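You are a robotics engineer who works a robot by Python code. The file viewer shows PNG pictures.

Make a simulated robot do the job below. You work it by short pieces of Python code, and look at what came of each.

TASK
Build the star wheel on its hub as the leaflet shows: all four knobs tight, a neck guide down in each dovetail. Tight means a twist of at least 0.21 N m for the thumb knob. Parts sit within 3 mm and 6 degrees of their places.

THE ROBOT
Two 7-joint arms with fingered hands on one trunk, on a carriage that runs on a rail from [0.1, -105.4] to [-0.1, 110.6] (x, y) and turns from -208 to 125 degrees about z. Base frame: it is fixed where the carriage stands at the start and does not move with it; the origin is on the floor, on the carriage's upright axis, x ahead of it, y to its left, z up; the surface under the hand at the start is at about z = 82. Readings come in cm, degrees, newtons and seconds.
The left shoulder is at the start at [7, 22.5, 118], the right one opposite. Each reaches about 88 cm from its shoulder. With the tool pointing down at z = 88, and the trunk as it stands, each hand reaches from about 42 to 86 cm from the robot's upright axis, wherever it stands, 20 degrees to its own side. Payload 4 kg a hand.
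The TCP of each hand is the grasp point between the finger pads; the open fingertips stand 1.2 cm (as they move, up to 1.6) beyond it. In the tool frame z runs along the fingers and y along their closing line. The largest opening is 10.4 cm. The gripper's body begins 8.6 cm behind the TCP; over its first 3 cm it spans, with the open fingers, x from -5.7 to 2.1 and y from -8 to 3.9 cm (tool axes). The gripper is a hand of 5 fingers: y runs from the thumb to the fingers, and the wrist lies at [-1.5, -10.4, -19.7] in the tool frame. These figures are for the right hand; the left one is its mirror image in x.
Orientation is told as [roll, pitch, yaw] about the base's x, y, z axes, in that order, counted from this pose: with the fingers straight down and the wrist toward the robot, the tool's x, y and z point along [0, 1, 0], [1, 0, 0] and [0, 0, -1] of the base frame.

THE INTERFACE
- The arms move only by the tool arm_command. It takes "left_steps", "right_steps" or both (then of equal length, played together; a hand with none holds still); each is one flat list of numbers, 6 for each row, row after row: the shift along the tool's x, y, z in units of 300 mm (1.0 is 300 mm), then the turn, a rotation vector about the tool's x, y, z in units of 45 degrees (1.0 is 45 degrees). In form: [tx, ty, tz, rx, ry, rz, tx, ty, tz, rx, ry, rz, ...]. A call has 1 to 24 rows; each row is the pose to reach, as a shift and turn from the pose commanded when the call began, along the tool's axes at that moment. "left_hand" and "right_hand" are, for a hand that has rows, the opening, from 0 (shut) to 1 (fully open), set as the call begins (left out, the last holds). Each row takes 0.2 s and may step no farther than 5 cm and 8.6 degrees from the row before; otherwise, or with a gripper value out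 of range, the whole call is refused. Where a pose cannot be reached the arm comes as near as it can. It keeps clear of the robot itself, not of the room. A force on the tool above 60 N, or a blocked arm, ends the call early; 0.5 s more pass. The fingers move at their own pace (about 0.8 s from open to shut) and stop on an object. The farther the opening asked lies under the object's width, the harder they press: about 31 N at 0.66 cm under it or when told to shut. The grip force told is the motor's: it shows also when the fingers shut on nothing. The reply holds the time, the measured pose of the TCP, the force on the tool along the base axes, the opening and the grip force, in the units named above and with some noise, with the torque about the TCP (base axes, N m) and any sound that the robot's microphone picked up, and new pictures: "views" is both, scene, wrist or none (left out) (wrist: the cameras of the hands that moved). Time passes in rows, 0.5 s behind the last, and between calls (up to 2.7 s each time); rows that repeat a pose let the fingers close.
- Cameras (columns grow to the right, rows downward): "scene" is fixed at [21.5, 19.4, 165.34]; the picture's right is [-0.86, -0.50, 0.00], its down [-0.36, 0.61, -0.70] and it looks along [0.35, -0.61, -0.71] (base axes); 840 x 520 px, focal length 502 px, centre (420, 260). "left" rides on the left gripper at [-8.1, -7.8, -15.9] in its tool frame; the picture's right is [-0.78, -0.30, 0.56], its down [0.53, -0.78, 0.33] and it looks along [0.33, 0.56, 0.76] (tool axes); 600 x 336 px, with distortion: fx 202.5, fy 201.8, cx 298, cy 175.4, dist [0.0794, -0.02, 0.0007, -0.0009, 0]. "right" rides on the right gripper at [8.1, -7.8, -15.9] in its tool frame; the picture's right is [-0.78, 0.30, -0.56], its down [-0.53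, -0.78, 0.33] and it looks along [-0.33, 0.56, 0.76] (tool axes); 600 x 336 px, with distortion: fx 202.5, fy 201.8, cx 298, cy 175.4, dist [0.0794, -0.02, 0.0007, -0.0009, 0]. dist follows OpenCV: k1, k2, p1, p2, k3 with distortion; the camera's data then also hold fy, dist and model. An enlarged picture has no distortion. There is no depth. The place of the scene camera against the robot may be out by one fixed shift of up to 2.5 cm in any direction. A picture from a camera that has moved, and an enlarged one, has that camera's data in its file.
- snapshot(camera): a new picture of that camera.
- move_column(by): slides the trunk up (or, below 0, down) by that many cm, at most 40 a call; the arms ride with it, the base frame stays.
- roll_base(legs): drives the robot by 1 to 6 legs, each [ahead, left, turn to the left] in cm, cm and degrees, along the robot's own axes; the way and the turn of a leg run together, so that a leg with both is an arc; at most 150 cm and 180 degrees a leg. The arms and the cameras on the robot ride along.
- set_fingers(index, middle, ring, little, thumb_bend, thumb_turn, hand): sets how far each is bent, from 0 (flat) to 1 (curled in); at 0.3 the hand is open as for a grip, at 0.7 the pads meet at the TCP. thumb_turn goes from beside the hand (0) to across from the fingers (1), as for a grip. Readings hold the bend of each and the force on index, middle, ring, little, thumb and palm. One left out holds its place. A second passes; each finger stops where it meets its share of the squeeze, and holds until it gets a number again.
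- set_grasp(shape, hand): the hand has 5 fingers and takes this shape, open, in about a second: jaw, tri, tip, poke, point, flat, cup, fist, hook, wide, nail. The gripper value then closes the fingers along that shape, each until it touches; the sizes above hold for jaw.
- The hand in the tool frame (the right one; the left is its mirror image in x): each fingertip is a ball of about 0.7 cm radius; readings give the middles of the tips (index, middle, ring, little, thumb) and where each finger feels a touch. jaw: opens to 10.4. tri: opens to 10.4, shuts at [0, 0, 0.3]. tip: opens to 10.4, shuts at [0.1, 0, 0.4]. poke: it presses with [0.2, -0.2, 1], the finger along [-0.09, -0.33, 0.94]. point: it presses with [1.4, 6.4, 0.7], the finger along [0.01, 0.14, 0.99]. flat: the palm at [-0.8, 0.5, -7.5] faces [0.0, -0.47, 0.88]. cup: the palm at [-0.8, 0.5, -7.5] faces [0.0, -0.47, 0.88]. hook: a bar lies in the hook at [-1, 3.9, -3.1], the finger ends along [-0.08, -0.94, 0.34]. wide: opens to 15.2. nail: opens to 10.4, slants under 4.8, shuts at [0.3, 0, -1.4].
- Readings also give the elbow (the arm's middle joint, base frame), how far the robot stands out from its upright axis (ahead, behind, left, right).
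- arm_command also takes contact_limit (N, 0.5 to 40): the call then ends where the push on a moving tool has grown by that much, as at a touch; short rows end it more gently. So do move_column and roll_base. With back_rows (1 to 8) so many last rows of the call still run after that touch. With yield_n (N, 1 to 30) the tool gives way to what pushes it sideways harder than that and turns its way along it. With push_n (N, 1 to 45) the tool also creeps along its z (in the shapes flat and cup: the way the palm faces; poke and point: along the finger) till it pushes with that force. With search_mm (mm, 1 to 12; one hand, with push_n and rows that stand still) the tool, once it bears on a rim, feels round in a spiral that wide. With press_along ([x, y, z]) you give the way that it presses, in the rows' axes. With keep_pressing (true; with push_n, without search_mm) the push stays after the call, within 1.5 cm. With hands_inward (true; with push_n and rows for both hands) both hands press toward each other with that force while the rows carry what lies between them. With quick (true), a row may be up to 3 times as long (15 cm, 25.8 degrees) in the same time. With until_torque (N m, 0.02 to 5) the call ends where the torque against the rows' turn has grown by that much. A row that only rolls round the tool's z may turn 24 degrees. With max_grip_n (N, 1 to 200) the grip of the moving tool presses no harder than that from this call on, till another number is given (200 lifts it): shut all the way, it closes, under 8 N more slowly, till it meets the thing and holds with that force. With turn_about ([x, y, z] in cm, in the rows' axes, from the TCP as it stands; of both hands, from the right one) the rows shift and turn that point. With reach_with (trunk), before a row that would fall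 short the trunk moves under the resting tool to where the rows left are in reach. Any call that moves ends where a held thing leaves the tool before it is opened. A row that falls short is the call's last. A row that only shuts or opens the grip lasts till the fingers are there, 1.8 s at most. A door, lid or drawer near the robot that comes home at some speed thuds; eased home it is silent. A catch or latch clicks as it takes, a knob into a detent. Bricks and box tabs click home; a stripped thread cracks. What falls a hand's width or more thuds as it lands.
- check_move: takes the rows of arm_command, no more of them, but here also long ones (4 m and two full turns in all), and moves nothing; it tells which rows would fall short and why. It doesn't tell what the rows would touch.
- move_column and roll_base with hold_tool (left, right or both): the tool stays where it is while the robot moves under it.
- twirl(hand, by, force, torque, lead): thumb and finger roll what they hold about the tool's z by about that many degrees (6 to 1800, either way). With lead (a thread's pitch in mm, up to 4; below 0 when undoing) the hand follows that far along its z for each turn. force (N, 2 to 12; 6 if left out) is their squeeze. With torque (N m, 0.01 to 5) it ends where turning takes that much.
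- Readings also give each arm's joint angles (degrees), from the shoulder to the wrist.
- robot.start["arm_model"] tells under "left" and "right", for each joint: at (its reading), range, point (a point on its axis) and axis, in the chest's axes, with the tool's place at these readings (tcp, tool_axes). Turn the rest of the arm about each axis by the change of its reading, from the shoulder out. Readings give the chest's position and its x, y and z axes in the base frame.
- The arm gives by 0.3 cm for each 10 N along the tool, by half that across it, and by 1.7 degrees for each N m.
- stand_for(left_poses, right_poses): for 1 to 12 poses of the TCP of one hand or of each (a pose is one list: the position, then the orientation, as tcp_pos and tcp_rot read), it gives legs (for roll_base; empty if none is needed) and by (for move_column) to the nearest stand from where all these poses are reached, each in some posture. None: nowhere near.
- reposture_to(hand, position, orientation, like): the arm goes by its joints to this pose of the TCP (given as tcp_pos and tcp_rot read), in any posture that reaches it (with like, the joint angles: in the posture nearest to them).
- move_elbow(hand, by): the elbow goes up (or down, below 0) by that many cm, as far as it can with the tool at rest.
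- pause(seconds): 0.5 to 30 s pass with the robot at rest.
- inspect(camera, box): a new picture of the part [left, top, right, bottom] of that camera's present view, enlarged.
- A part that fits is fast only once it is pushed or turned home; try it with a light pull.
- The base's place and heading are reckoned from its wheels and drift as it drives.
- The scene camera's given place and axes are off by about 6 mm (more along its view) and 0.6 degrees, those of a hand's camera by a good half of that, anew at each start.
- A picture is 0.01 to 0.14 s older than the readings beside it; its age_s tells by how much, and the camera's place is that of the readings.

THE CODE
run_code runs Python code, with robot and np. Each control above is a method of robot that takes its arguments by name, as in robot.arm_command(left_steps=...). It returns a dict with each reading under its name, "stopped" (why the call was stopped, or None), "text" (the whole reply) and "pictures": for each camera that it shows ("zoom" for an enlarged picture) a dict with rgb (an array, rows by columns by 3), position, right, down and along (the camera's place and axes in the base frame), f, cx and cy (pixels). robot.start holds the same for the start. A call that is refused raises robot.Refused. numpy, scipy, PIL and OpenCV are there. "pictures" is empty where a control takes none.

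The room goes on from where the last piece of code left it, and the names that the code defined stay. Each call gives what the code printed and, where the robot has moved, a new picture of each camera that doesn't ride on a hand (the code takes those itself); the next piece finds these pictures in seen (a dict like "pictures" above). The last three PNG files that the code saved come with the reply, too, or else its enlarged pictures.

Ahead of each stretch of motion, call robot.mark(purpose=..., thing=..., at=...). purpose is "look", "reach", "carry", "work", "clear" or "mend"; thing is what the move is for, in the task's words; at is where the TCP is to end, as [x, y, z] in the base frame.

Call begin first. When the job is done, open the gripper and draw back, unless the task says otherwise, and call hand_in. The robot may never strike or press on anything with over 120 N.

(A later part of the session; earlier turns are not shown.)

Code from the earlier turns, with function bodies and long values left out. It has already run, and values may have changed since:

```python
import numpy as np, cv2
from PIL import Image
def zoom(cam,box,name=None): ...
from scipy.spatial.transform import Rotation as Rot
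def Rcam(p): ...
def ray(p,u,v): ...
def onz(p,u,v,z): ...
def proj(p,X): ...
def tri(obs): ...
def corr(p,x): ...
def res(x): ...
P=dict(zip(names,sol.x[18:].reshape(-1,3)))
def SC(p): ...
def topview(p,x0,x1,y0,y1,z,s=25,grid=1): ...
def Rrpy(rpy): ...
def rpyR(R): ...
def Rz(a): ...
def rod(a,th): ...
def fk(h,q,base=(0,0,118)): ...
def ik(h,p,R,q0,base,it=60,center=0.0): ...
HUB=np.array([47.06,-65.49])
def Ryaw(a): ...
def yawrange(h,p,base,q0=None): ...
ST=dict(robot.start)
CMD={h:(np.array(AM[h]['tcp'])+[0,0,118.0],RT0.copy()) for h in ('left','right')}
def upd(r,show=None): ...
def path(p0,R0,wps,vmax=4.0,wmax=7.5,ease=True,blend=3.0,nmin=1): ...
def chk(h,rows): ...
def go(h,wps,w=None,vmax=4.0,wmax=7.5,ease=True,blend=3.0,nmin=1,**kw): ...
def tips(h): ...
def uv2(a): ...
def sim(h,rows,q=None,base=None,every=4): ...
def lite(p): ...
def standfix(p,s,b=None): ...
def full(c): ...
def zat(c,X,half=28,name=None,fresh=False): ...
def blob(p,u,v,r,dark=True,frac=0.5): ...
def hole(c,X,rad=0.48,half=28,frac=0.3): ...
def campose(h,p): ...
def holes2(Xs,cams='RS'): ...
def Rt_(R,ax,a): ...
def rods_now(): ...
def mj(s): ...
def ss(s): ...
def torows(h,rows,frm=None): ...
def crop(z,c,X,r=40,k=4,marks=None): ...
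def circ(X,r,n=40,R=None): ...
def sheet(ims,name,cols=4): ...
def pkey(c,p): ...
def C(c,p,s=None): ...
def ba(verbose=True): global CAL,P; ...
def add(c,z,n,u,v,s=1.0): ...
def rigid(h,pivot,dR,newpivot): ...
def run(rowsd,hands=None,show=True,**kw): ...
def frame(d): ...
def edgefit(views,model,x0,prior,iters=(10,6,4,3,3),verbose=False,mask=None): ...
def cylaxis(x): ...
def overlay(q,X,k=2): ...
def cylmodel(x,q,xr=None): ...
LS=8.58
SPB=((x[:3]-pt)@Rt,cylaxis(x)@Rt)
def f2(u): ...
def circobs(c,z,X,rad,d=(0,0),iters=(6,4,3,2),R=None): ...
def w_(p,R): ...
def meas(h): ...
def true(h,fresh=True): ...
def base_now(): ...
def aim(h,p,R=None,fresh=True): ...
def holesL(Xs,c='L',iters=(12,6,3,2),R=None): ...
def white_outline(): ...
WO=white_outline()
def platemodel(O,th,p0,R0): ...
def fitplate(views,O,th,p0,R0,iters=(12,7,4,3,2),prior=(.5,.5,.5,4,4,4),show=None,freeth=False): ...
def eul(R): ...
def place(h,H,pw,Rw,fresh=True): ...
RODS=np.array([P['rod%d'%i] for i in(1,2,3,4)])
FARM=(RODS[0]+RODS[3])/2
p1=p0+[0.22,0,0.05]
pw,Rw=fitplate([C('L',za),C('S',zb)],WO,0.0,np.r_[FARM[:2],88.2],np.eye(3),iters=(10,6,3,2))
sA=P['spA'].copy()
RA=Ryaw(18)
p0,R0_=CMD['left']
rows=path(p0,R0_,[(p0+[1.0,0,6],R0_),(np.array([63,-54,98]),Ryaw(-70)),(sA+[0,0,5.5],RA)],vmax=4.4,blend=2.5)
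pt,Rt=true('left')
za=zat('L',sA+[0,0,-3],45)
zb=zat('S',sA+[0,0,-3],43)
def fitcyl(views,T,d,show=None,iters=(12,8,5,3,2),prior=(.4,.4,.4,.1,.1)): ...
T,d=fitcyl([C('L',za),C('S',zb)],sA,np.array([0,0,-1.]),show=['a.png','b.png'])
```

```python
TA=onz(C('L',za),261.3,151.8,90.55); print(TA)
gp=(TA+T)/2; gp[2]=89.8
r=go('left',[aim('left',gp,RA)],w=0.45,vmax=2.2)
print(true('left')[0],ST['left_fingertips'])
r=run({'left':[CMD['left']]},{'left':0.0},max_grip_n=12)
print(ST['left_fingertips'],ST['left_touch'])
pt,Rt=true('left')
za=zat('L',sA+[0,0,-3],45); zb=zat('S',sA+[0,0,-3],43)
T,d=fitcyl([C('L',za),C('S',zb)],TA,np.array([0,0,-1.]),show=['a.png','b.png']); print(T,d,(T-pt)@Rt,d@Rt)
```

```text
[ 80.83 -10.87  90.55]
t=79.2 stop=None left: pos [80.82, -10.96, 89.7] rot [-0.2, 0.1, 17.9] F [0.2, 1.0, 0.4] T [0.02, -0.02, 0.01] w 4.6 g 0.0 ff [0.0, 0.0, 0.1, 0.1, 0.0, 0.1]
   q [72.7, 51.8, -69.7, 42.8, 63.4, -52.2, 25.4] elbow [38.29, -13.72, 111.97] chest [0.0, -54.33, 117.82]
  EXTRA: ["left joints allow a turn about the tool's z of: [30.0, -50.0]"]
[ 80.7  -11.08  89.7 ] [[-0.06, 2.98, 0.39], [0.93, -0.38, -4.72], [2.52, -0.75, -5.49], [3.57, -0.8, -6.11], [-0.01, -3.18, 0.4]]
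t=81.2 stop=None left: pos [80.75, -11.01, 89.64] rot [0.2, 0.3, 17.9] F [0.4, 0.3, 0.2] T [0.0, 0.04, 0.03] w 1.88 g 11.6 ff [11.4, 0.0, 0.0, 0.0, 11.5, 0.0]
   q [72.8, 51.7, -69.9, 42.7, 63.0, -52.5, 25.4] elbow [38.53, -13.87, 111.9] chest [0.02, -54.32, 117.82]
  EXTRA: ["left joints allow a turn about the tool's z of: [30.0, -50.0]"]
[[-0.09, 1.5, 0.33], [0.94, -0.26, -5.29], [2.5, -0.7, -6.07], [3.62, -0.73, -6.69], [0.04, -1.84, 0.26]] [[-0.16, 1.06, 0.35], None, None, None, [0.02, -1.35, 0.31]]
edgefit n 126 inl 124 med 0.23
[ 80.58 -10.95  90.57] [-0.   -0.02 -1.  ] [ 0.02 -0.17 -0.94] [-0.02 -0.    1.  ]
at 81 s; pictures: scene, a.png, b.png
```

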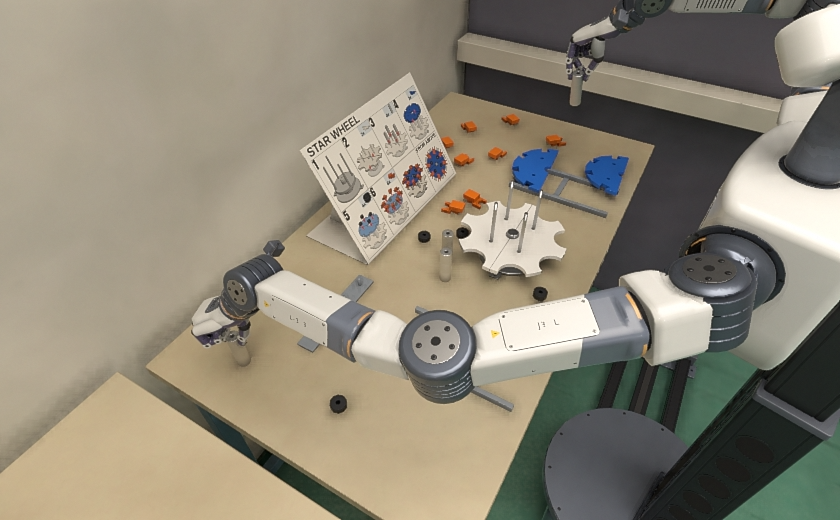

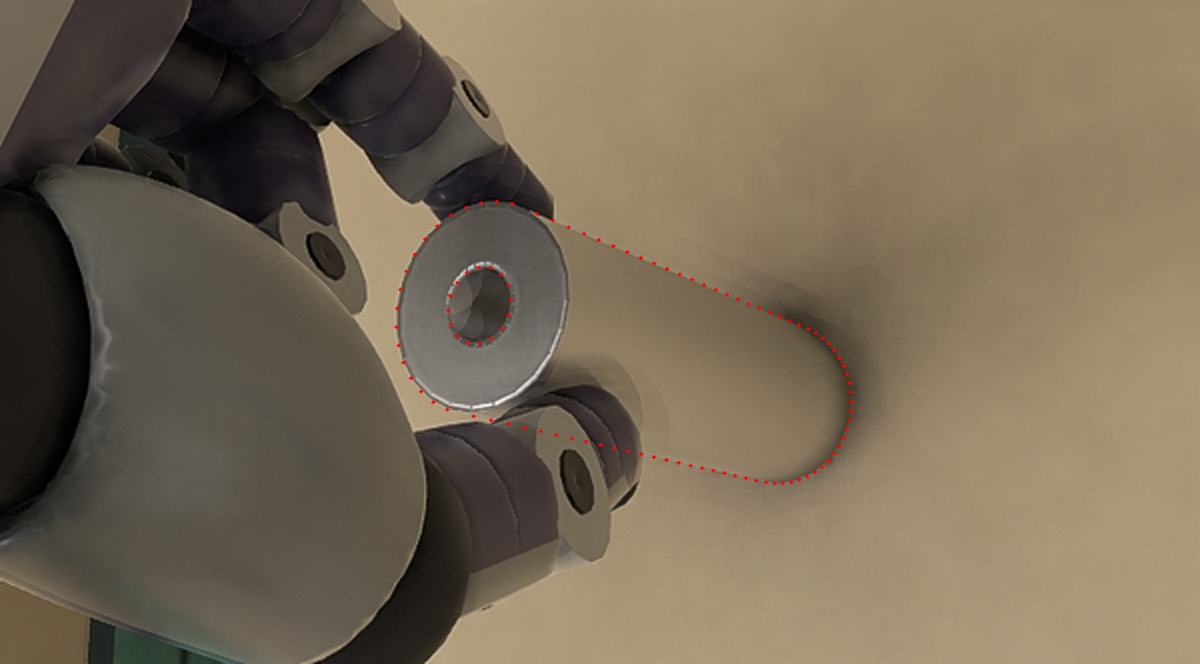

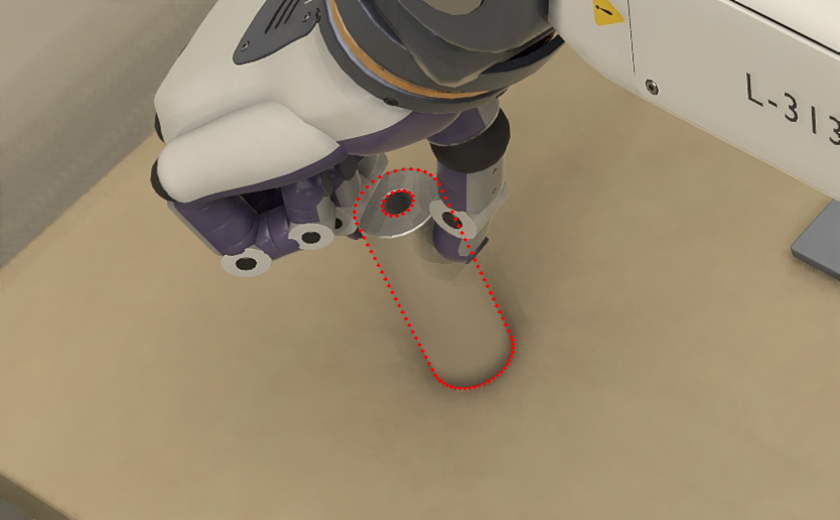

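```python
SPA=((T-pt)@Rt,d@Rt)
ptr,Rtr=true('right'); X=ptr+Rtr@SPB[0]
vs=[C('R',zat('R',X+[0,0,-3],30)),C('S',zat('S',X+[0,0,-4],43))]
T,d=fitcyl(vs,X,Rtr@SPB[1],show=['a.png','b.png']); print(SPB); SPB=((T-ptr)@Rtr,d@Rtr); print(SPB)
def rot_to(a,b):
    a=a/np.linalg.norm(a); b=b/np.linalg.norm(b); v=np.cross(a,b); s=np.linalg.norm(v)
    return np.eye(3) if s<1e-9 else Rot.from_rotvec(v/s*np.arctan2(s,a@b)).as_matrix()
def cylpose(SP,bottom,Rguess):
    R=rot_to(Rguess@SP[1],np.array([0,0,-1.]))@Rguess
    return np.array(bottom)-R@(SP[0]+LS*SP[1]),R
pL,RL=aim('left',*cylpose(SPA,RODS[0]+[0,0,1.2],Ryaw(-60)))
pR,RR=aim('right',*cylpose(SPB,np.array([45,-86,102]),Ryaw(0)))
print(pL,rpyR(RL),pR,rpyR(RR))
p0,R0_=CMD['left']
rowsL=path(p0,R0_,[(p0+[-1,-1,6],R0_),(np.array([60,-45,109.5]),Ryaw(-35)),(pL,RL)],vmax=4.3,blend=4)
rowsR=path(*CMD['right'],[(pR,RR)],vmax=2,nmin=len(rowsL))
print(len(rowsL),len(rowsR),chk('left',rowsL+[(pL-[0,0,12.5],RL)]))
p3,R3=aim('right',*cylpose(SPB,RODS[2]+[0,0,1.2],Ryaw(20)))
print(chk('right',rowsR[::3]+[(p3,R3),(p3-[0,0,12.5],R3)]))
```

```text
edgefit n 93 inl 89 med 0.24
(array([ 0.83,  0.37, -0.52]), array([-0.25, -0.04,  0.97]))
(array([ 1.08,  0.16, -0.91]), array([-0.23, -0.01,  0.97]))
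[ 50.35 -61.02 108.06] [  1.12  -0.37 -59.86] [ 44.86 -86.43 109.43] [13.36 -0.65 -0.06]
18 18 every row is in reach
left fingertips at the last pose, as now bent (base frame): [[51.1, -62.5, 95.3], [50.9, -60.4, 101.0], [52.1, -59.3, 101.8], [53.0, -58.6, 102.4], [49.5, -59.6, 95.4]]
every row is in reach
right fingertips at the last pose, as now bent (base frame): [[45.0, -68.8, 95.1], [43.2, -71.9, 95.7], [44.6, -74.4, 101.3], [45.0, -75.6, 101.4], [42.5, -70.9, 95.2]]
at 81 s; pictures: scene, a.png, b.png
```

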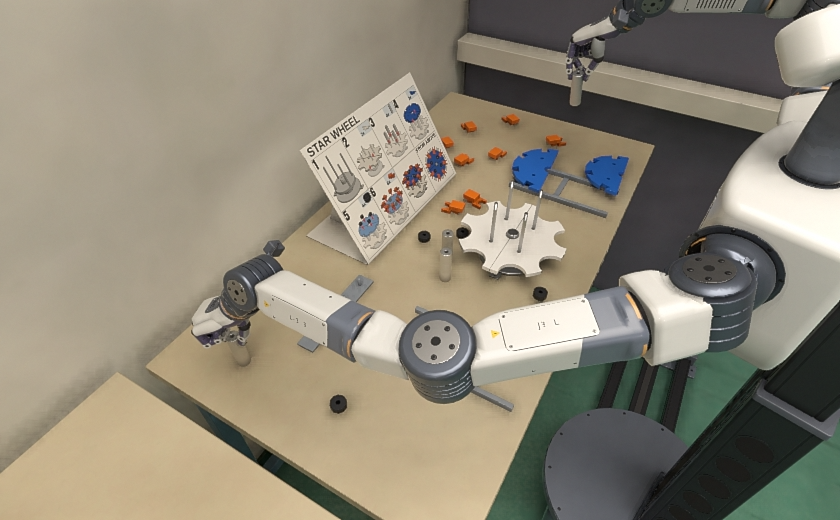

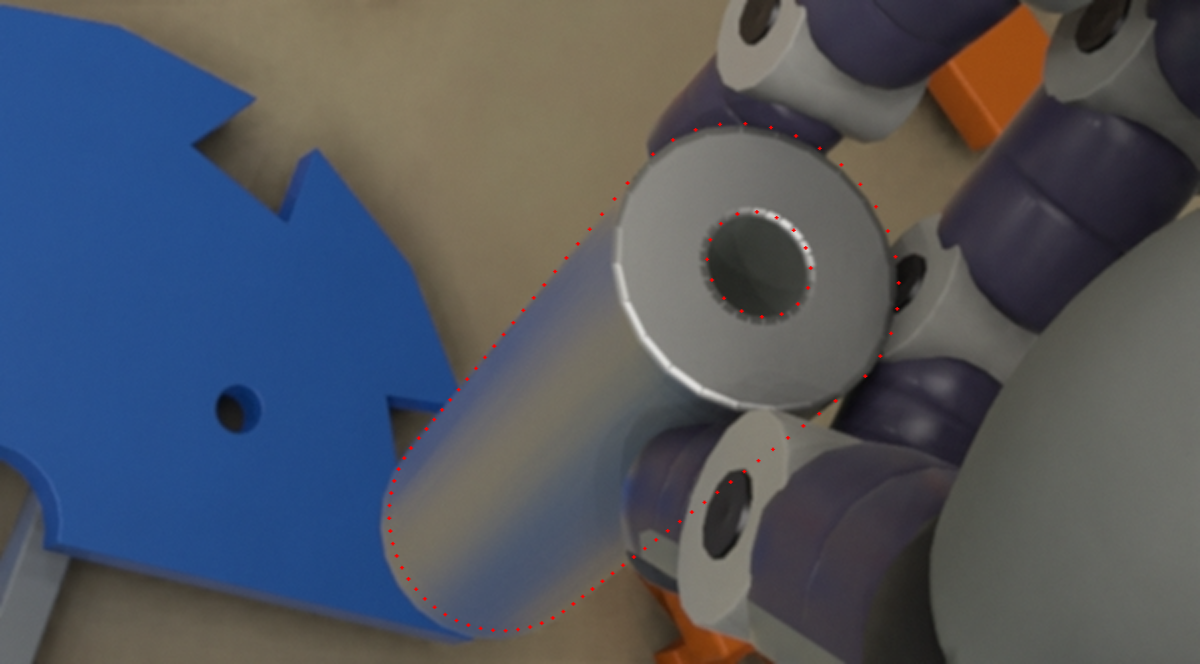

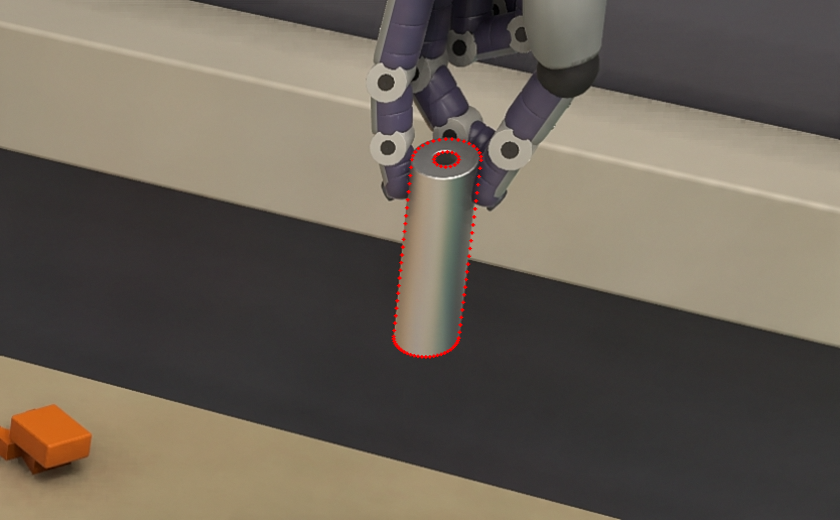

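```python
robot.mark(purpose="carry",thing="spacer",at=[50.4,-61.0,95.8])
r=run({'left':rowsL,'right':rowsR})
pt,Rt=true('left'); X=pt+Rt@SPA[0]; print(pt,rpyR(Rt),ST['left_touch'])
za=zat('L',X+[0,0,-5],36,'a.png'); zb=zat('S',X+[0,0,-7],43,'b.png'); zc=zat('R',X+[0,0,-6],45,'c.png')
```

```text
t=85.4 stop=None left: pos [50.43, -61.08, 108.05] rot [1.1, -0.4, -59.5] F [0.0, 1.2, -0.8] T [0.0, -0.02, -0.01] w 1.87 g 12.5 ff [10.6, 0.0, 0.0, 0.0, 10.5, 0.0]
   q [87.6, 37.6, -68.8, 113.1, 77.6, -76.3, 28.0] elbow [43.28, -21.39, 117.1] chest [0.09, -54.29, 117.74]
t=85.4 stop=None right: pos [44.91, -86.85, 109.37] rot [13.2, -0.6, 0.1] F [-0.1, 0.9, -1.1] T [-0.01, -0.02, 0.05] w 0.39 g 30.6 ff [25.0, 0.1, 0.1, 0.0, 27.1, 0.0]
   q [-31.9, 120.2, 39.7, 118.8, 99.6, -43.8, 43.8] elbow [6.48, -108.27, 132.43] chest [0.09, -54.29, 117.74]
  EXTRA: ["left joints allow a turn about the tool's z of: [180.0, -180.0]", "right joints allow a turn about the tool's z of: [130.0, -170.0]"]
[ 50.27 -61.02 108.1 ] [  1.2   -0.46 -59.45] [[-0.14, 1.07, 0.39], None, None, None, [-0.01, -1.28, 0.35]]
at 85 s; pictures: scene, a.png, b.png, c.png
```

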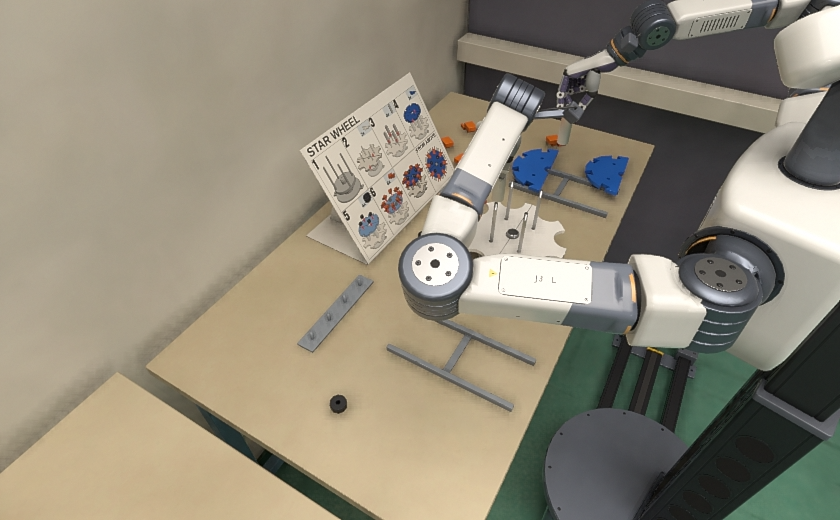

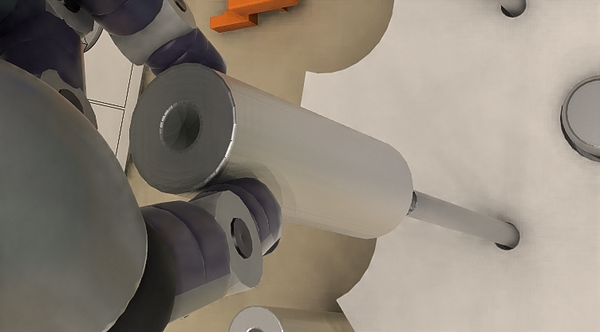

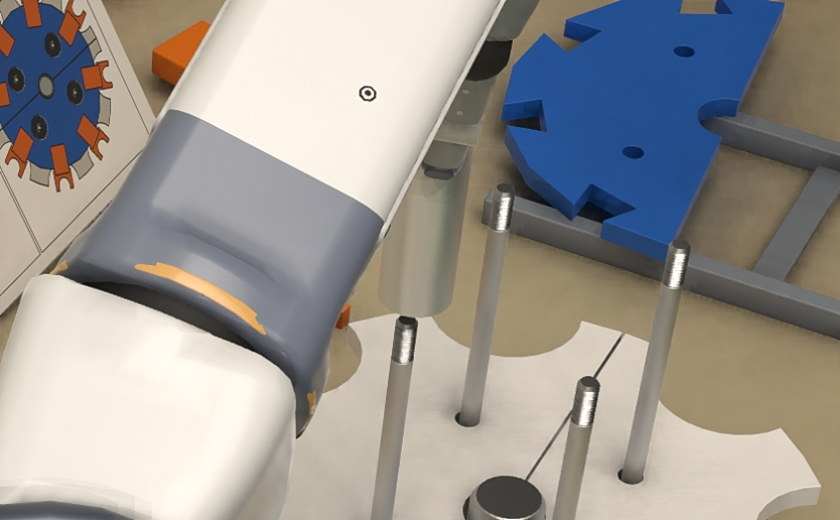

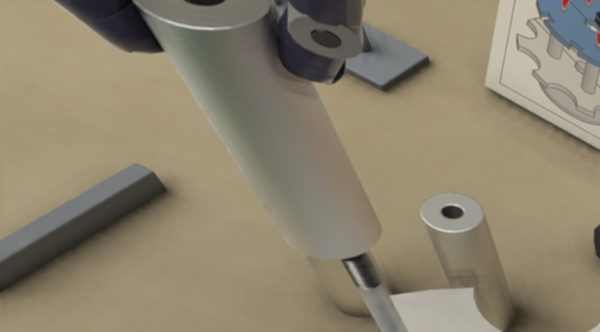

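```python
ZLOW=[88.2]*4   # where each rod starts to show
def rodpts(q,which=range(4)):
    X=[];T=[]; o=np.array(q['position'])
    for i in which:
        c=RODS[i]; w=o-c; w[2]=0; D=np.linalg.norm(w); w/=D; n=np.cross([0,0,1.],w); ph=np.arccos(min(1,0.4/D))
        for sg in(-1,1):
            for z in np.arange(c[2]-0.3,ZLOW[i],-0.35): X.append(np.r_[c[:2],z]+0.4*(np.cos(ph)*w+sg*np.sin(ph)*n)); T.append([0,0,1.])
        for a in np.linspace(0,2*np.pi,16,endpoint=False):
            X.append(c+0.3*(np.cos(a)*w+np.sin(a)*n)); T.append(-np.sin(a)*w+np.cos(a)*n)
    return np.array(X),np.array(T)
def tie(q,which=range(4),iters=(10,6,3,2),pr=0.12,extra=None):
    X,T=rodpts(q,which)
    if extra is not None: X=np.r_[X,extra[0]]; T=np.r_[T,extra[1]]
    x=edgefit([q],lambda x,q_,xr=None:(X+x,T),np.zeros(3),np.full(3,pr/3),iters=iters,verbose=True)
    print('  tie shift',x); q2=dict(q); q2['position']=np.array(q['position'])-x; return q2
vs=[tie(C('L',za)),tie(C('S',zb)),tie(C('R',zc))]
T,d=fitcyl(vs,X,Rt@SPA[1],iters=(10,6,3,2)); B=T+LS*d; print(T,d,'bottom-rod',B-RODS[0])
x=np.r_[T,-d[:2]/d[2]]
for q,n in zip(vs,'abc'): Image.fromarray(overlay(q,np.r_[cylmodel(x,q)[0],rodpts(q)[0]],2 if n!='b' else 1)).save(n+'.png')
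```

```text
edgefit n 38 inl 37 med 0.37
  tie shift [0.02 0.01 0.  ]
edgefit n 181 inl 177 med 0.23
  tie shift [-0.01 -0.   -0.02]
edgefit n 23 inl 23 med 0.18
  tie shift [-0.06  0.   -0.17]
edgefit n 120 inl 115 med 0.19
[ 50.27 -60.92 108.92] [-0. -0. -1.] bottom-rod [-0.17  0.03  1.05]
at 85 s; pictures: a.png, b.png, c.png
```

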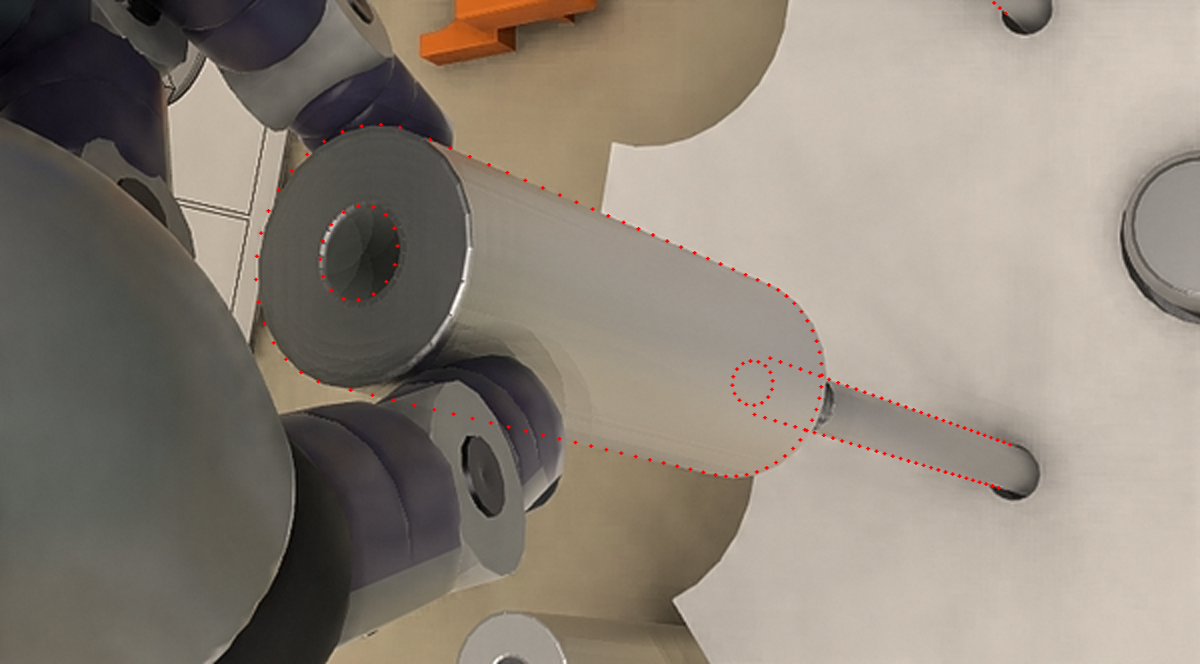

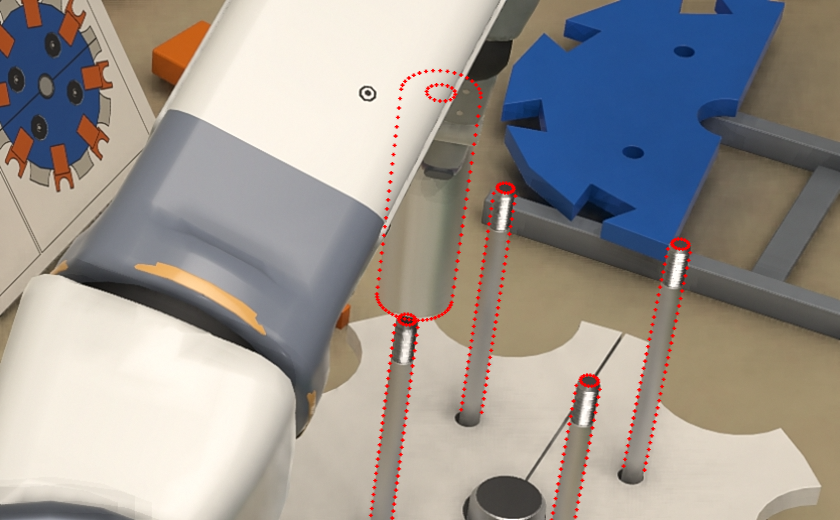

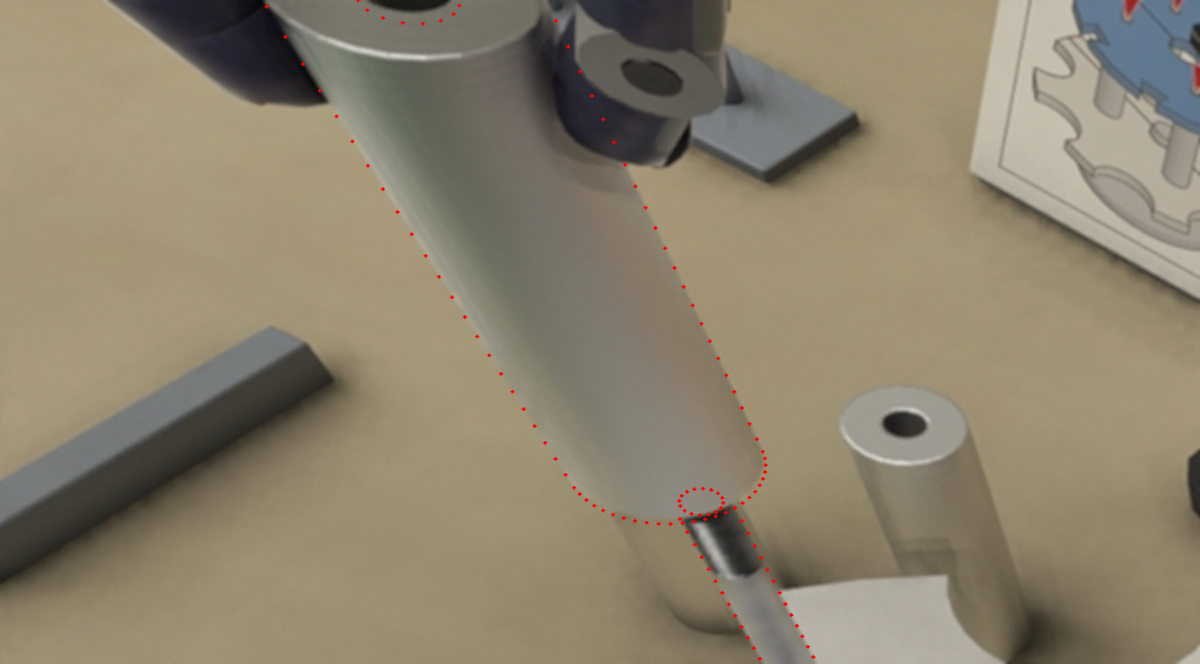

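```python
ZW=88.15
p0,R0_=CMD['left']; pa=p0+[0.2,-0.03,-0.55]; tot=(B[2]-0.55)-ZW
rows=[(p0+[0.15,-0.02,-0.2],R0_),(pa,R0_)]+[(pa-[0,0,dd],R0_) for dd in (0.25,0.5,0.8,1.3,2.2,3.5,5,6.5,8,9.5,tot-1.0,tot-0.3,tot+0.15)]
r=run({'left':rows},contact_limit=4)
pt,Rt=true('left'); print(pt,rpyR(Rt),ST['left_touch'],'bottom z',(pt+Rt@(SPA[0]+LS*SPA[1]))[2])
za=zat('L',pt+[0,0,-3],60,'a.png'); zc=zat('R',pt+[0,0,-3],60,'c.png')
```

```text
t=91.2 stop=None left: pos [50.76, -61.12, 95.92] rot [1.1, -0.3, -60.0] F [-2.4, 1.9, -0.6] T [0.05, 0.0, 0.01] w 1.86 g 11.8 ff [9.7, 0.0, 0.0, 0.0, 12.6, 0.0]
   q [74.3, 39.5, -75.7, 114.9, 63.1, -65.6, 27.8] elbow [42.13, -19.92, 111.11] chest [0.06, -54.2, 117.86]
  EXTRA: ["left joints allow a turn about the tool's z of: [190.0, -140.0]"]
[ 50.71 -61.07  95.81] [  1.16  -0.38 -60.03] [[-0.07, 1.0, 0.47], None, None, None, [-0.08, -1.4, 0.21]] bottom z 88.16695897590326
at 91 s; pictures: scene, a.png, c.png
```

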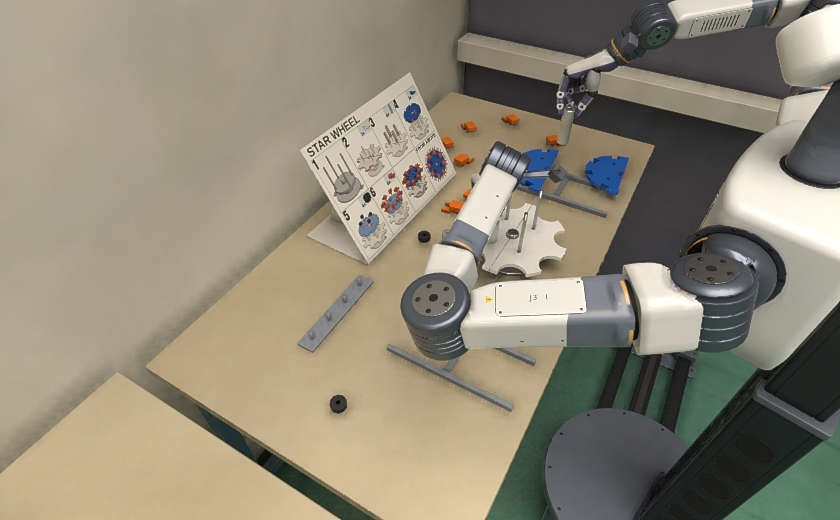

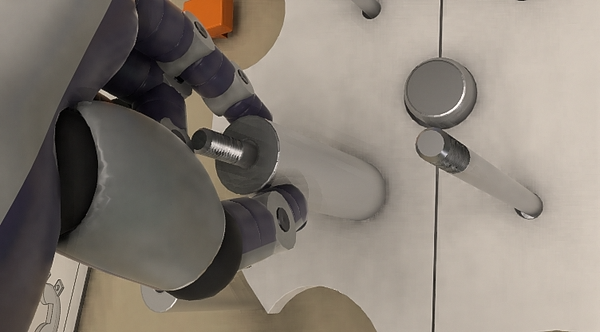

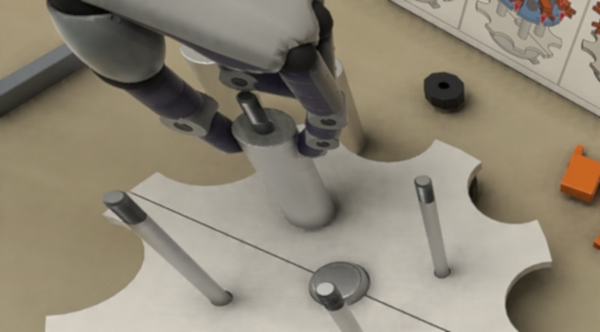

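```python
ZLOW[0]=96.9
robot.mark(purpose="clear",thing="spacer",at=[50.6,-61,102])
r=run({'left':[CMD['left']]},{'left':0.45},show=False)
sC=P['spC'].copy(); RC=Ryaw(-18)
p0,R0_=CMD['left']
rowsL=path(p0,R0_,[(p0+[0,0,7.0],R0_),(np.r_[sC[:2],102.5],Ryaw(-28)),(sC+[0,0,3.5],RC)],vmax=3.2,blend=2.0)
p3,R3=aim('right',*cylpose(SPB,RODS[2]+[0,0,1.4],Ryaw(15)))
rowsR=path(*CMD['right'],[(p3+[0,-4,0.8],R3),(p3,R3)],vmax=3,nmin=8)
n=len(rowsL); rowsR=[CMD['right']]*max(0,n-len(rowsR)+2)+rowsR
print(len(rowsL),len(rowsR)); print(chk('left',rowsL+[(sC+[0,0,-1],RC)])); print(chk('right',rowsR+[(p3-[0,0,12.8],R3)]))
robot.mark(purpose="carry",thing="spacer",at=[43.6,-69.8,95.8])
r=run({'left':rowsL,'right':rowsR})
ptr,Rtr=true('right'); X=ptr+Rtr@SPB[0]; print(ptr,rpyR(Rtr),ST['right_touch'])
za=zat('R',X+[0,0,-6],40,'a.png'); zb=zat('S',X+[0,0,-7],43,'b.png'); zc=zat('L',X+[0,0,-8],60,'c.png')
```

```text
EXTRA: ["left joints allow a turn about the tool's z of: [190.0, -140.0]"]
12 14
every row is in reach
left fingertips at the last pose, as now bent (base frame): [[59.5, -51.6, 89.3], [56.6, -49.7, 94.2], [56.8, -48.1, 95.4], [57.0, -47.0, 95.9], [53.7, -49.7, 89.4]]
every row is in reach
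right fingertips at the last pose, as now bent (base frame): [[45.1, -68.9, 94.9], [43.0, -71.9, 95.5], [44.2, -74.5, 101.1], [44.5, -75.7, 101.2], [42.4, -70.7, 95.1]]
t=96.0 stop=None left: pos [56.68, -50.77, 94.23] rot [0.1, -0.2, -17.8] F [-0.2, 0.3, 0.3] T [-0.01, -0.05, 0.0] w 4.62 g 0.0 ff [0.0, 0.0, 0.0, 0.0, 0.0, 0.1]
   q [72.4, 48.9, -76.6, 117.7, 46.7, -77.6, 63.6] elbow [39.34, -15.29, 111.33] chest [-0.0, -54.43, 118.12]
t=96.0 stop=None right: pos [43.8, -70.54, 108.12] rot [13.4, -0.8, 14.7] F [0.1, -0.1, -0.5] T [-0.02, 0.03, 0.01] w 0.39 g 31.2 ff [25.1, 0.0, 0.1, 0.0, 27.0, 0.0]
   q [-41.9, 138.7, 51.7, 125.0, 92.8, -35.0, 60.0] elbow [15.71, -102.75, 137.06] chest [-0.0, -54.43, 118.12]
  EXTRA: ["left joints allow a turn about the tool's z of: [220.0, -120.0]", "right joints allow a turn about the tool's z of: [50.0, -100.0]"]
[ 43.73 -70.57 108.13] [13.43 -0.77 14.73] [[1.01, 1.44, 0.5], None, None, None, [0.21, -0.88, 0.24]]
at 96 s; pictures: scene, a.png, b.png, c.png
```

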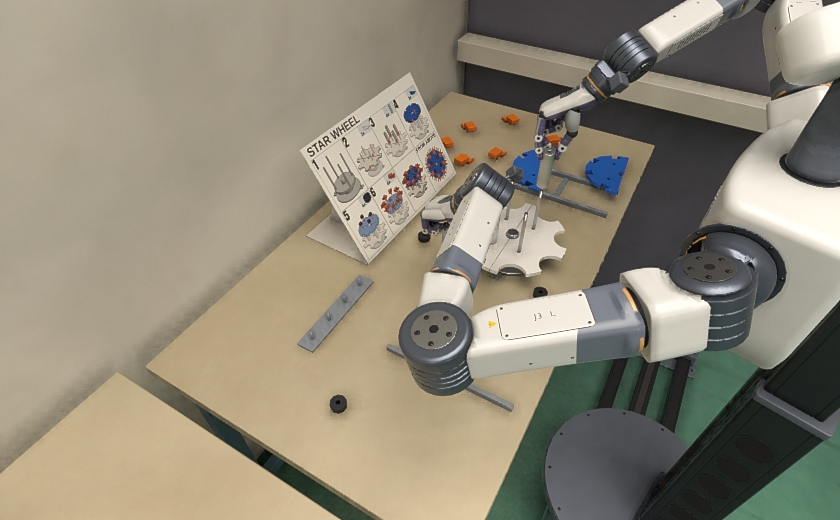

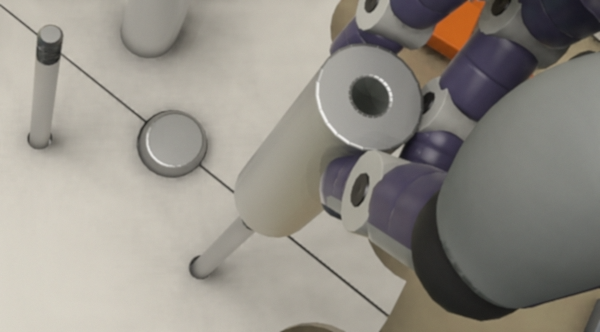

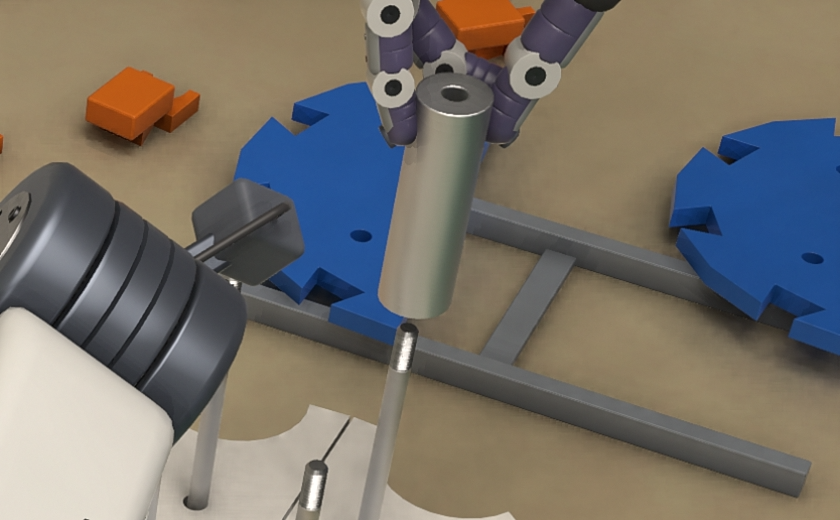

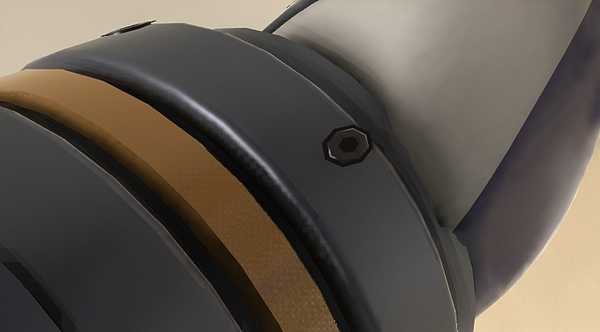

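```python
vs=[tie(C('R',za),[1,2]),tie(C('S',zb),[1,2,3])]
T,d=fitcyl(vs,X,Rtr@SPB[1],iters=(14,8,5,3,2)); B=T+LS*d; print(T,d.round(3).tolist(),'bottom-rod',B-RODS[2],(T-ptr)@Rtr)
x=np.r_[T,-d[:2]/d[2]]
for q,n in zip(vs,'ab'): Image.fromarray(overlay(q,np.r_[cylmodel(x,q)[0],rodpts(q)[0]],2)[:, (0 if n=='a' else 400):1300]).save(n+'.png')
```

```text
edgefit n 94 inl 92 med 0.37
  tie shift [-0.04 -0.08  0.01]
edgefit n 102 inl 100 med 0.24
  tie shift [-0.04  0.06 -0.  ]
edgefit n 142 inl 136 med 0.19
[ 43.66 -69.64 109.29] [-0.001, -0.012, -1.0] bottom-rod [0.01 0.04 1.41] [ 1.16  0.18 -0.9 ]
at 96 s; pictures: a.png, b.png
```

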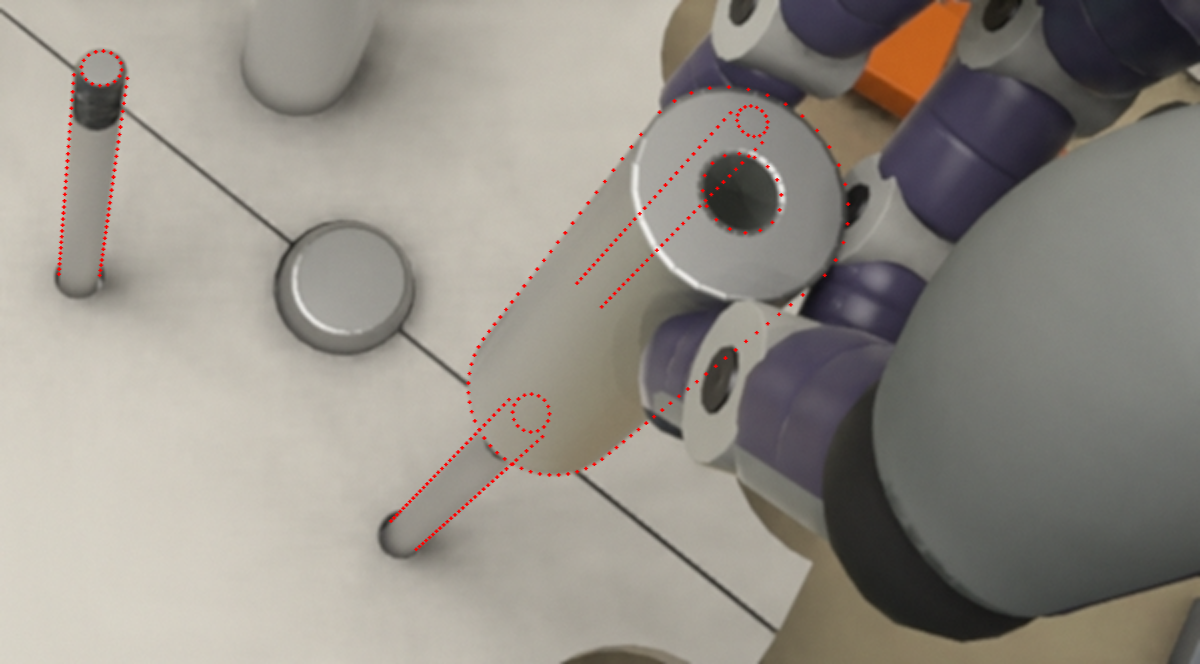

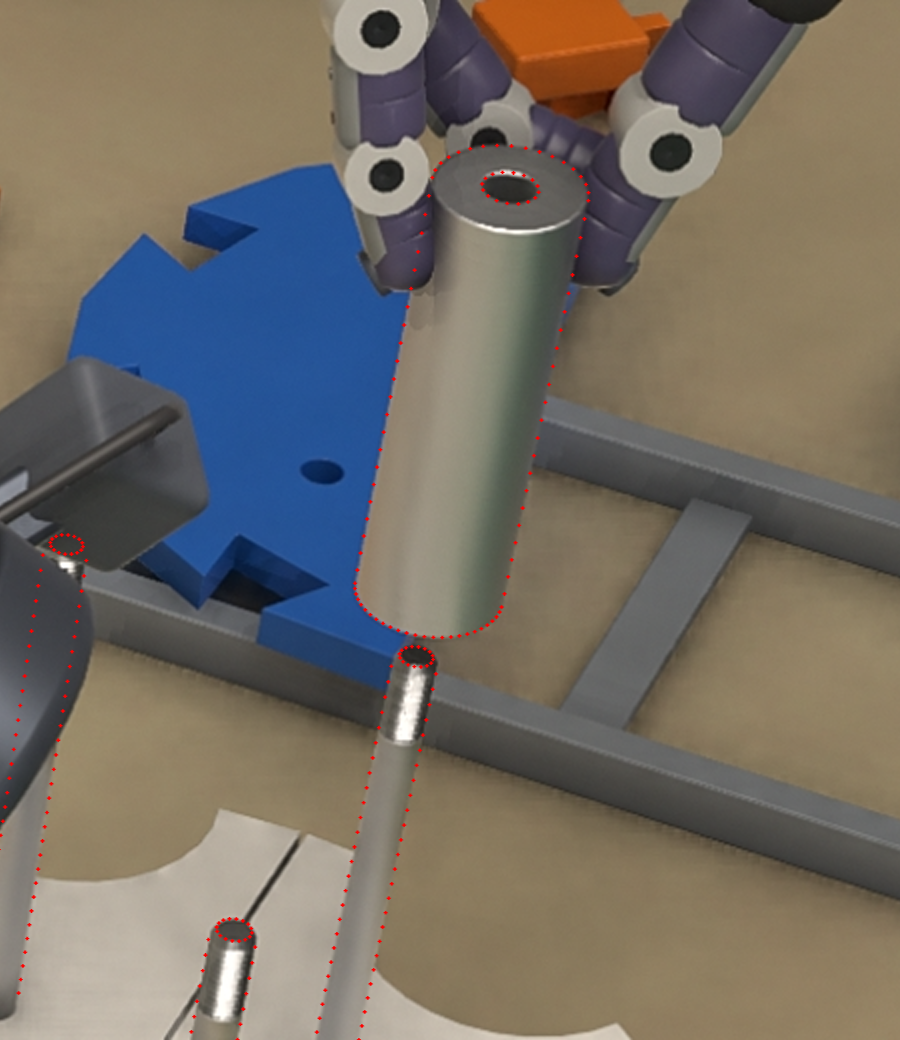

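```python
SPB=((T-ptr)@Rtr,d@Rtr)
def lower(h,B,rod,d,floor=ZW,extra=0.15,lim=4):
    "correct the held spacer over the rod and slide it down"
    p0,R0_=CMD[h]; dR=rot_to(d,np.array([0,0,-1.])); e=rod-B; gap=-e[2]
    pt_,_=true(h); off=pt_-B
    pa=p0+np.r_[e[:2],0]+(dR@off-off); Ra=dR@R0_; pa[2]-=max(0,gap-0.5); tot=rod[2]+min(gap,0.5)-floor
    rows=path(p0,R0_,[(pa,Ra)],vmax=0.6,wmax=1.5,ease=False,nmin=2)+[(pa-[0,0,dd],Ra) for dd in (0.25,0.5,0.8,1.3,2.2,3.5,5,6.5,8,9.5,tot-1.0,tot-0.3,tot+extra)]
    return run({h:rows},contact_limit=lim)
r=lower('right',B,RODS[2],d,lim=5)
ptr,Rtr=true('right'); print(ptr,rpyR(Rtr),ST['right_touch'],'bottom z',(ptr+Rtr@(SPB[0]+LS*SPB[1]))[2])
za=zat('R',ptr+[0,0,-3],60,'a.png'); zb=zat('S',ptr+[0,0,-3],43,'b.png')
```

```text
t=101.9 stop=None right: pos [43.68, -70.62, 95.52] rot [13.8, -0.7, 14.7] F [-1.0, 1.5, 0.6] T [0.05, -0.04, 0.03] w 0.39 g 31.2 ff [25.8, 0.0, 0.0, 0.1, 26.3, 0.0]
   q [-60.8, 139.3, 48.1, 126.7, 55.2, -31.2, 83.6] elbow [20.91, -103.96, 129.85] chest [-0.02, -54.41, 118.03]
  EXTRA: ["right joints allow a turn about the tool's z of: [30.0, -20.0]"]
[ 43.56 -70.59  95.5 ] [13.98 -0.83 14.71] [[1.07, 1.3, 0.54], None, None, None, [0.34, -0.9, 0.28]] bottom z 88.0835603066505
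at 102 s; pictures: scene, a.png, b.png
```

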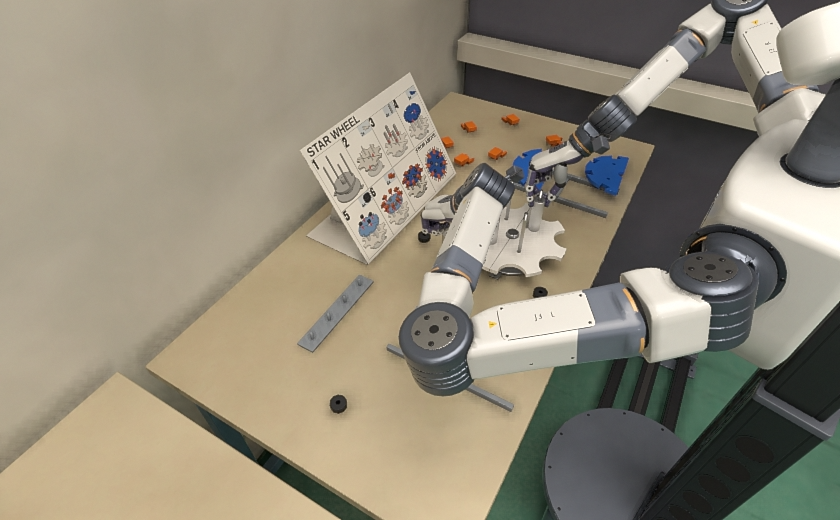

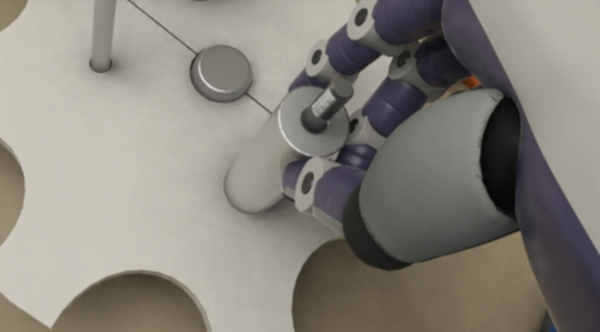

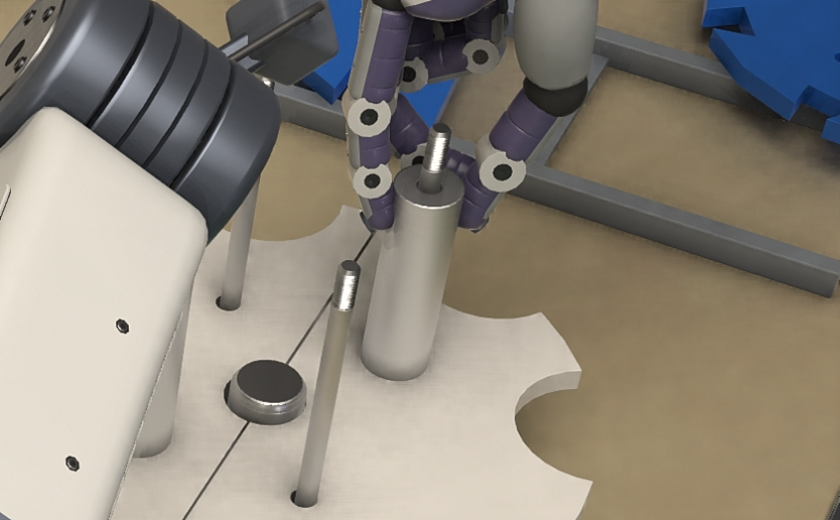

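```python
ZLOW[2]=96.9
za=zat('L',sC+[0,0,-3],45)
T,d=fitcyl([C('L',za)],sC,np.array([0,0,-1.]),show=['a.png'],prior=(.3,.3,.02,.002,.002)); print(T,sC)
robot.mark(purpose="clear",thing="spacer",at=[45,-88,107])
r=run({'right':[CMD['right']]},{'right':0.45},show=False)
p0,R0_=CMD['right']
rowsR=path(p0,R0_,[(p0+[0,0,7.5],R0_),(np.array([45,-86,107]),Ryaw(5))],vmax=3.5,blend=2)
gp=(T+sC)/2-RC@np.array([0,-0.15,0]); gp[2]=89.85
rowsL=path(*CMD['left'],[aim('left',gp,RC)],vmax=2)
rowsL=[CMD['left']]*(len(rowsR)-len(rowsL))+rowsL
robot.mark(purpose="reach",thing="spacer",at=[float(v) for v in gp])
r=run({'left':rowsL,'right':rowsR})
print(true('left')[0]-gp)
r=run({'left':[CMD['left']]},{'left':0.0},max_grip_n=12)
print(ST['left_fingertips'],ST['left_touch'])
pt,Rt=true('left'); za=zat('L',sC+[0,0,-3],45)
T,d=fitcyl([C('L',za)],T,np.array([0,0,-1.]),show=['b.png'],prior=(.3,.3,.03,.05,.05)); print(T,d,(T-pt)@Rt,d@Rt)
```

```text
edgefit n 82 inl 81 med 0.13
[ 56.59 -50.51  90.55] [ 56.57 -50.55  90.55]
  EXTRA: ["right joints allow a turn about the tool's z of: [30.0, -20.0]"]
t=105.8 stop=None left: pos [56.63, -50.57, 89.75] rot [0.0, 0.3, -17.9] F [0.0, -0.1, -0.3] T [0.01, -0.03, 0.01] w 4.62 g 0.1 ff [0.0, 0.0, 0.0, 0.0, 0.0, 0.0]
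   q [67.8, 48.6, -78.5, 115.6, 42.2, -73.7, 64.2] elbow [38.49, -15.03, 109.16] chest [0.01, -54.4, 117.98]
t=105.8 stop=None right: pos [44.98, -86.49, 107.16] rot [0.0, 0.0, 4.9] F [-0.1, 0.3, 0.6] T [0.03, -0.01, 0.01] w 4.66 g 0.0 ff [0.0, 0.1, 0.1, 0.1, 0.0, 0.0]
   q [-32.6, 127.7, 37.1, 121.9, 88.4, -43.9, 47.9] elbow [9.19, -106.21, 135.27] chest [0.01, -54.4, 117.98]
  EXTRA: ["left joints allow a turn about the tool's z of: [210.0, -110.0]", "right joints allow a turn about the tool's z of: [100.0, -150.0]"]
[ 0.08 -0.03  0.  ]
t=107.3 stop=None left: pos [56.65, -50.58, 89.74] rot [0.0, 0.3, -17.9] F [0.8, -0.8, 0.3] T [0.02, -0.03, 0.0] w 1.98 g 12.2 ff [10.4, 0.0, 0.1, 0.0, 10.5, 0.0]
   q [67.8, 48.6, -78.5, 115.6, 42.1, -73.7, 64.2] elbow [38.49, -15.03, 109.16] chest [0.06, -54.26, 118.02]
  EXTRA: ["left joints allow a turn about the tool's z of: [210.0, -110.0]"]
[[-0.18, 1.61, 0.34], [0.8, -0.42, -5.0], [2.46, -0.65, -5.78], [3.59, -0.82, -6.54], [0.0, -1.85, 0.21]] [[-0.16, 1.25, 0.41], None, None, None, [0.02, -1.33, 0.28]]
edgefit n 67 inl 64 med 0.12
[ 56.79 -50.52  90.56] [-0.01 -0.   -1.  ] [ 0.08 -0.07 -0.71] [-0.01 -0.01  1.  ]
at 107 s; pictures: scene, a.png, b.png
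```

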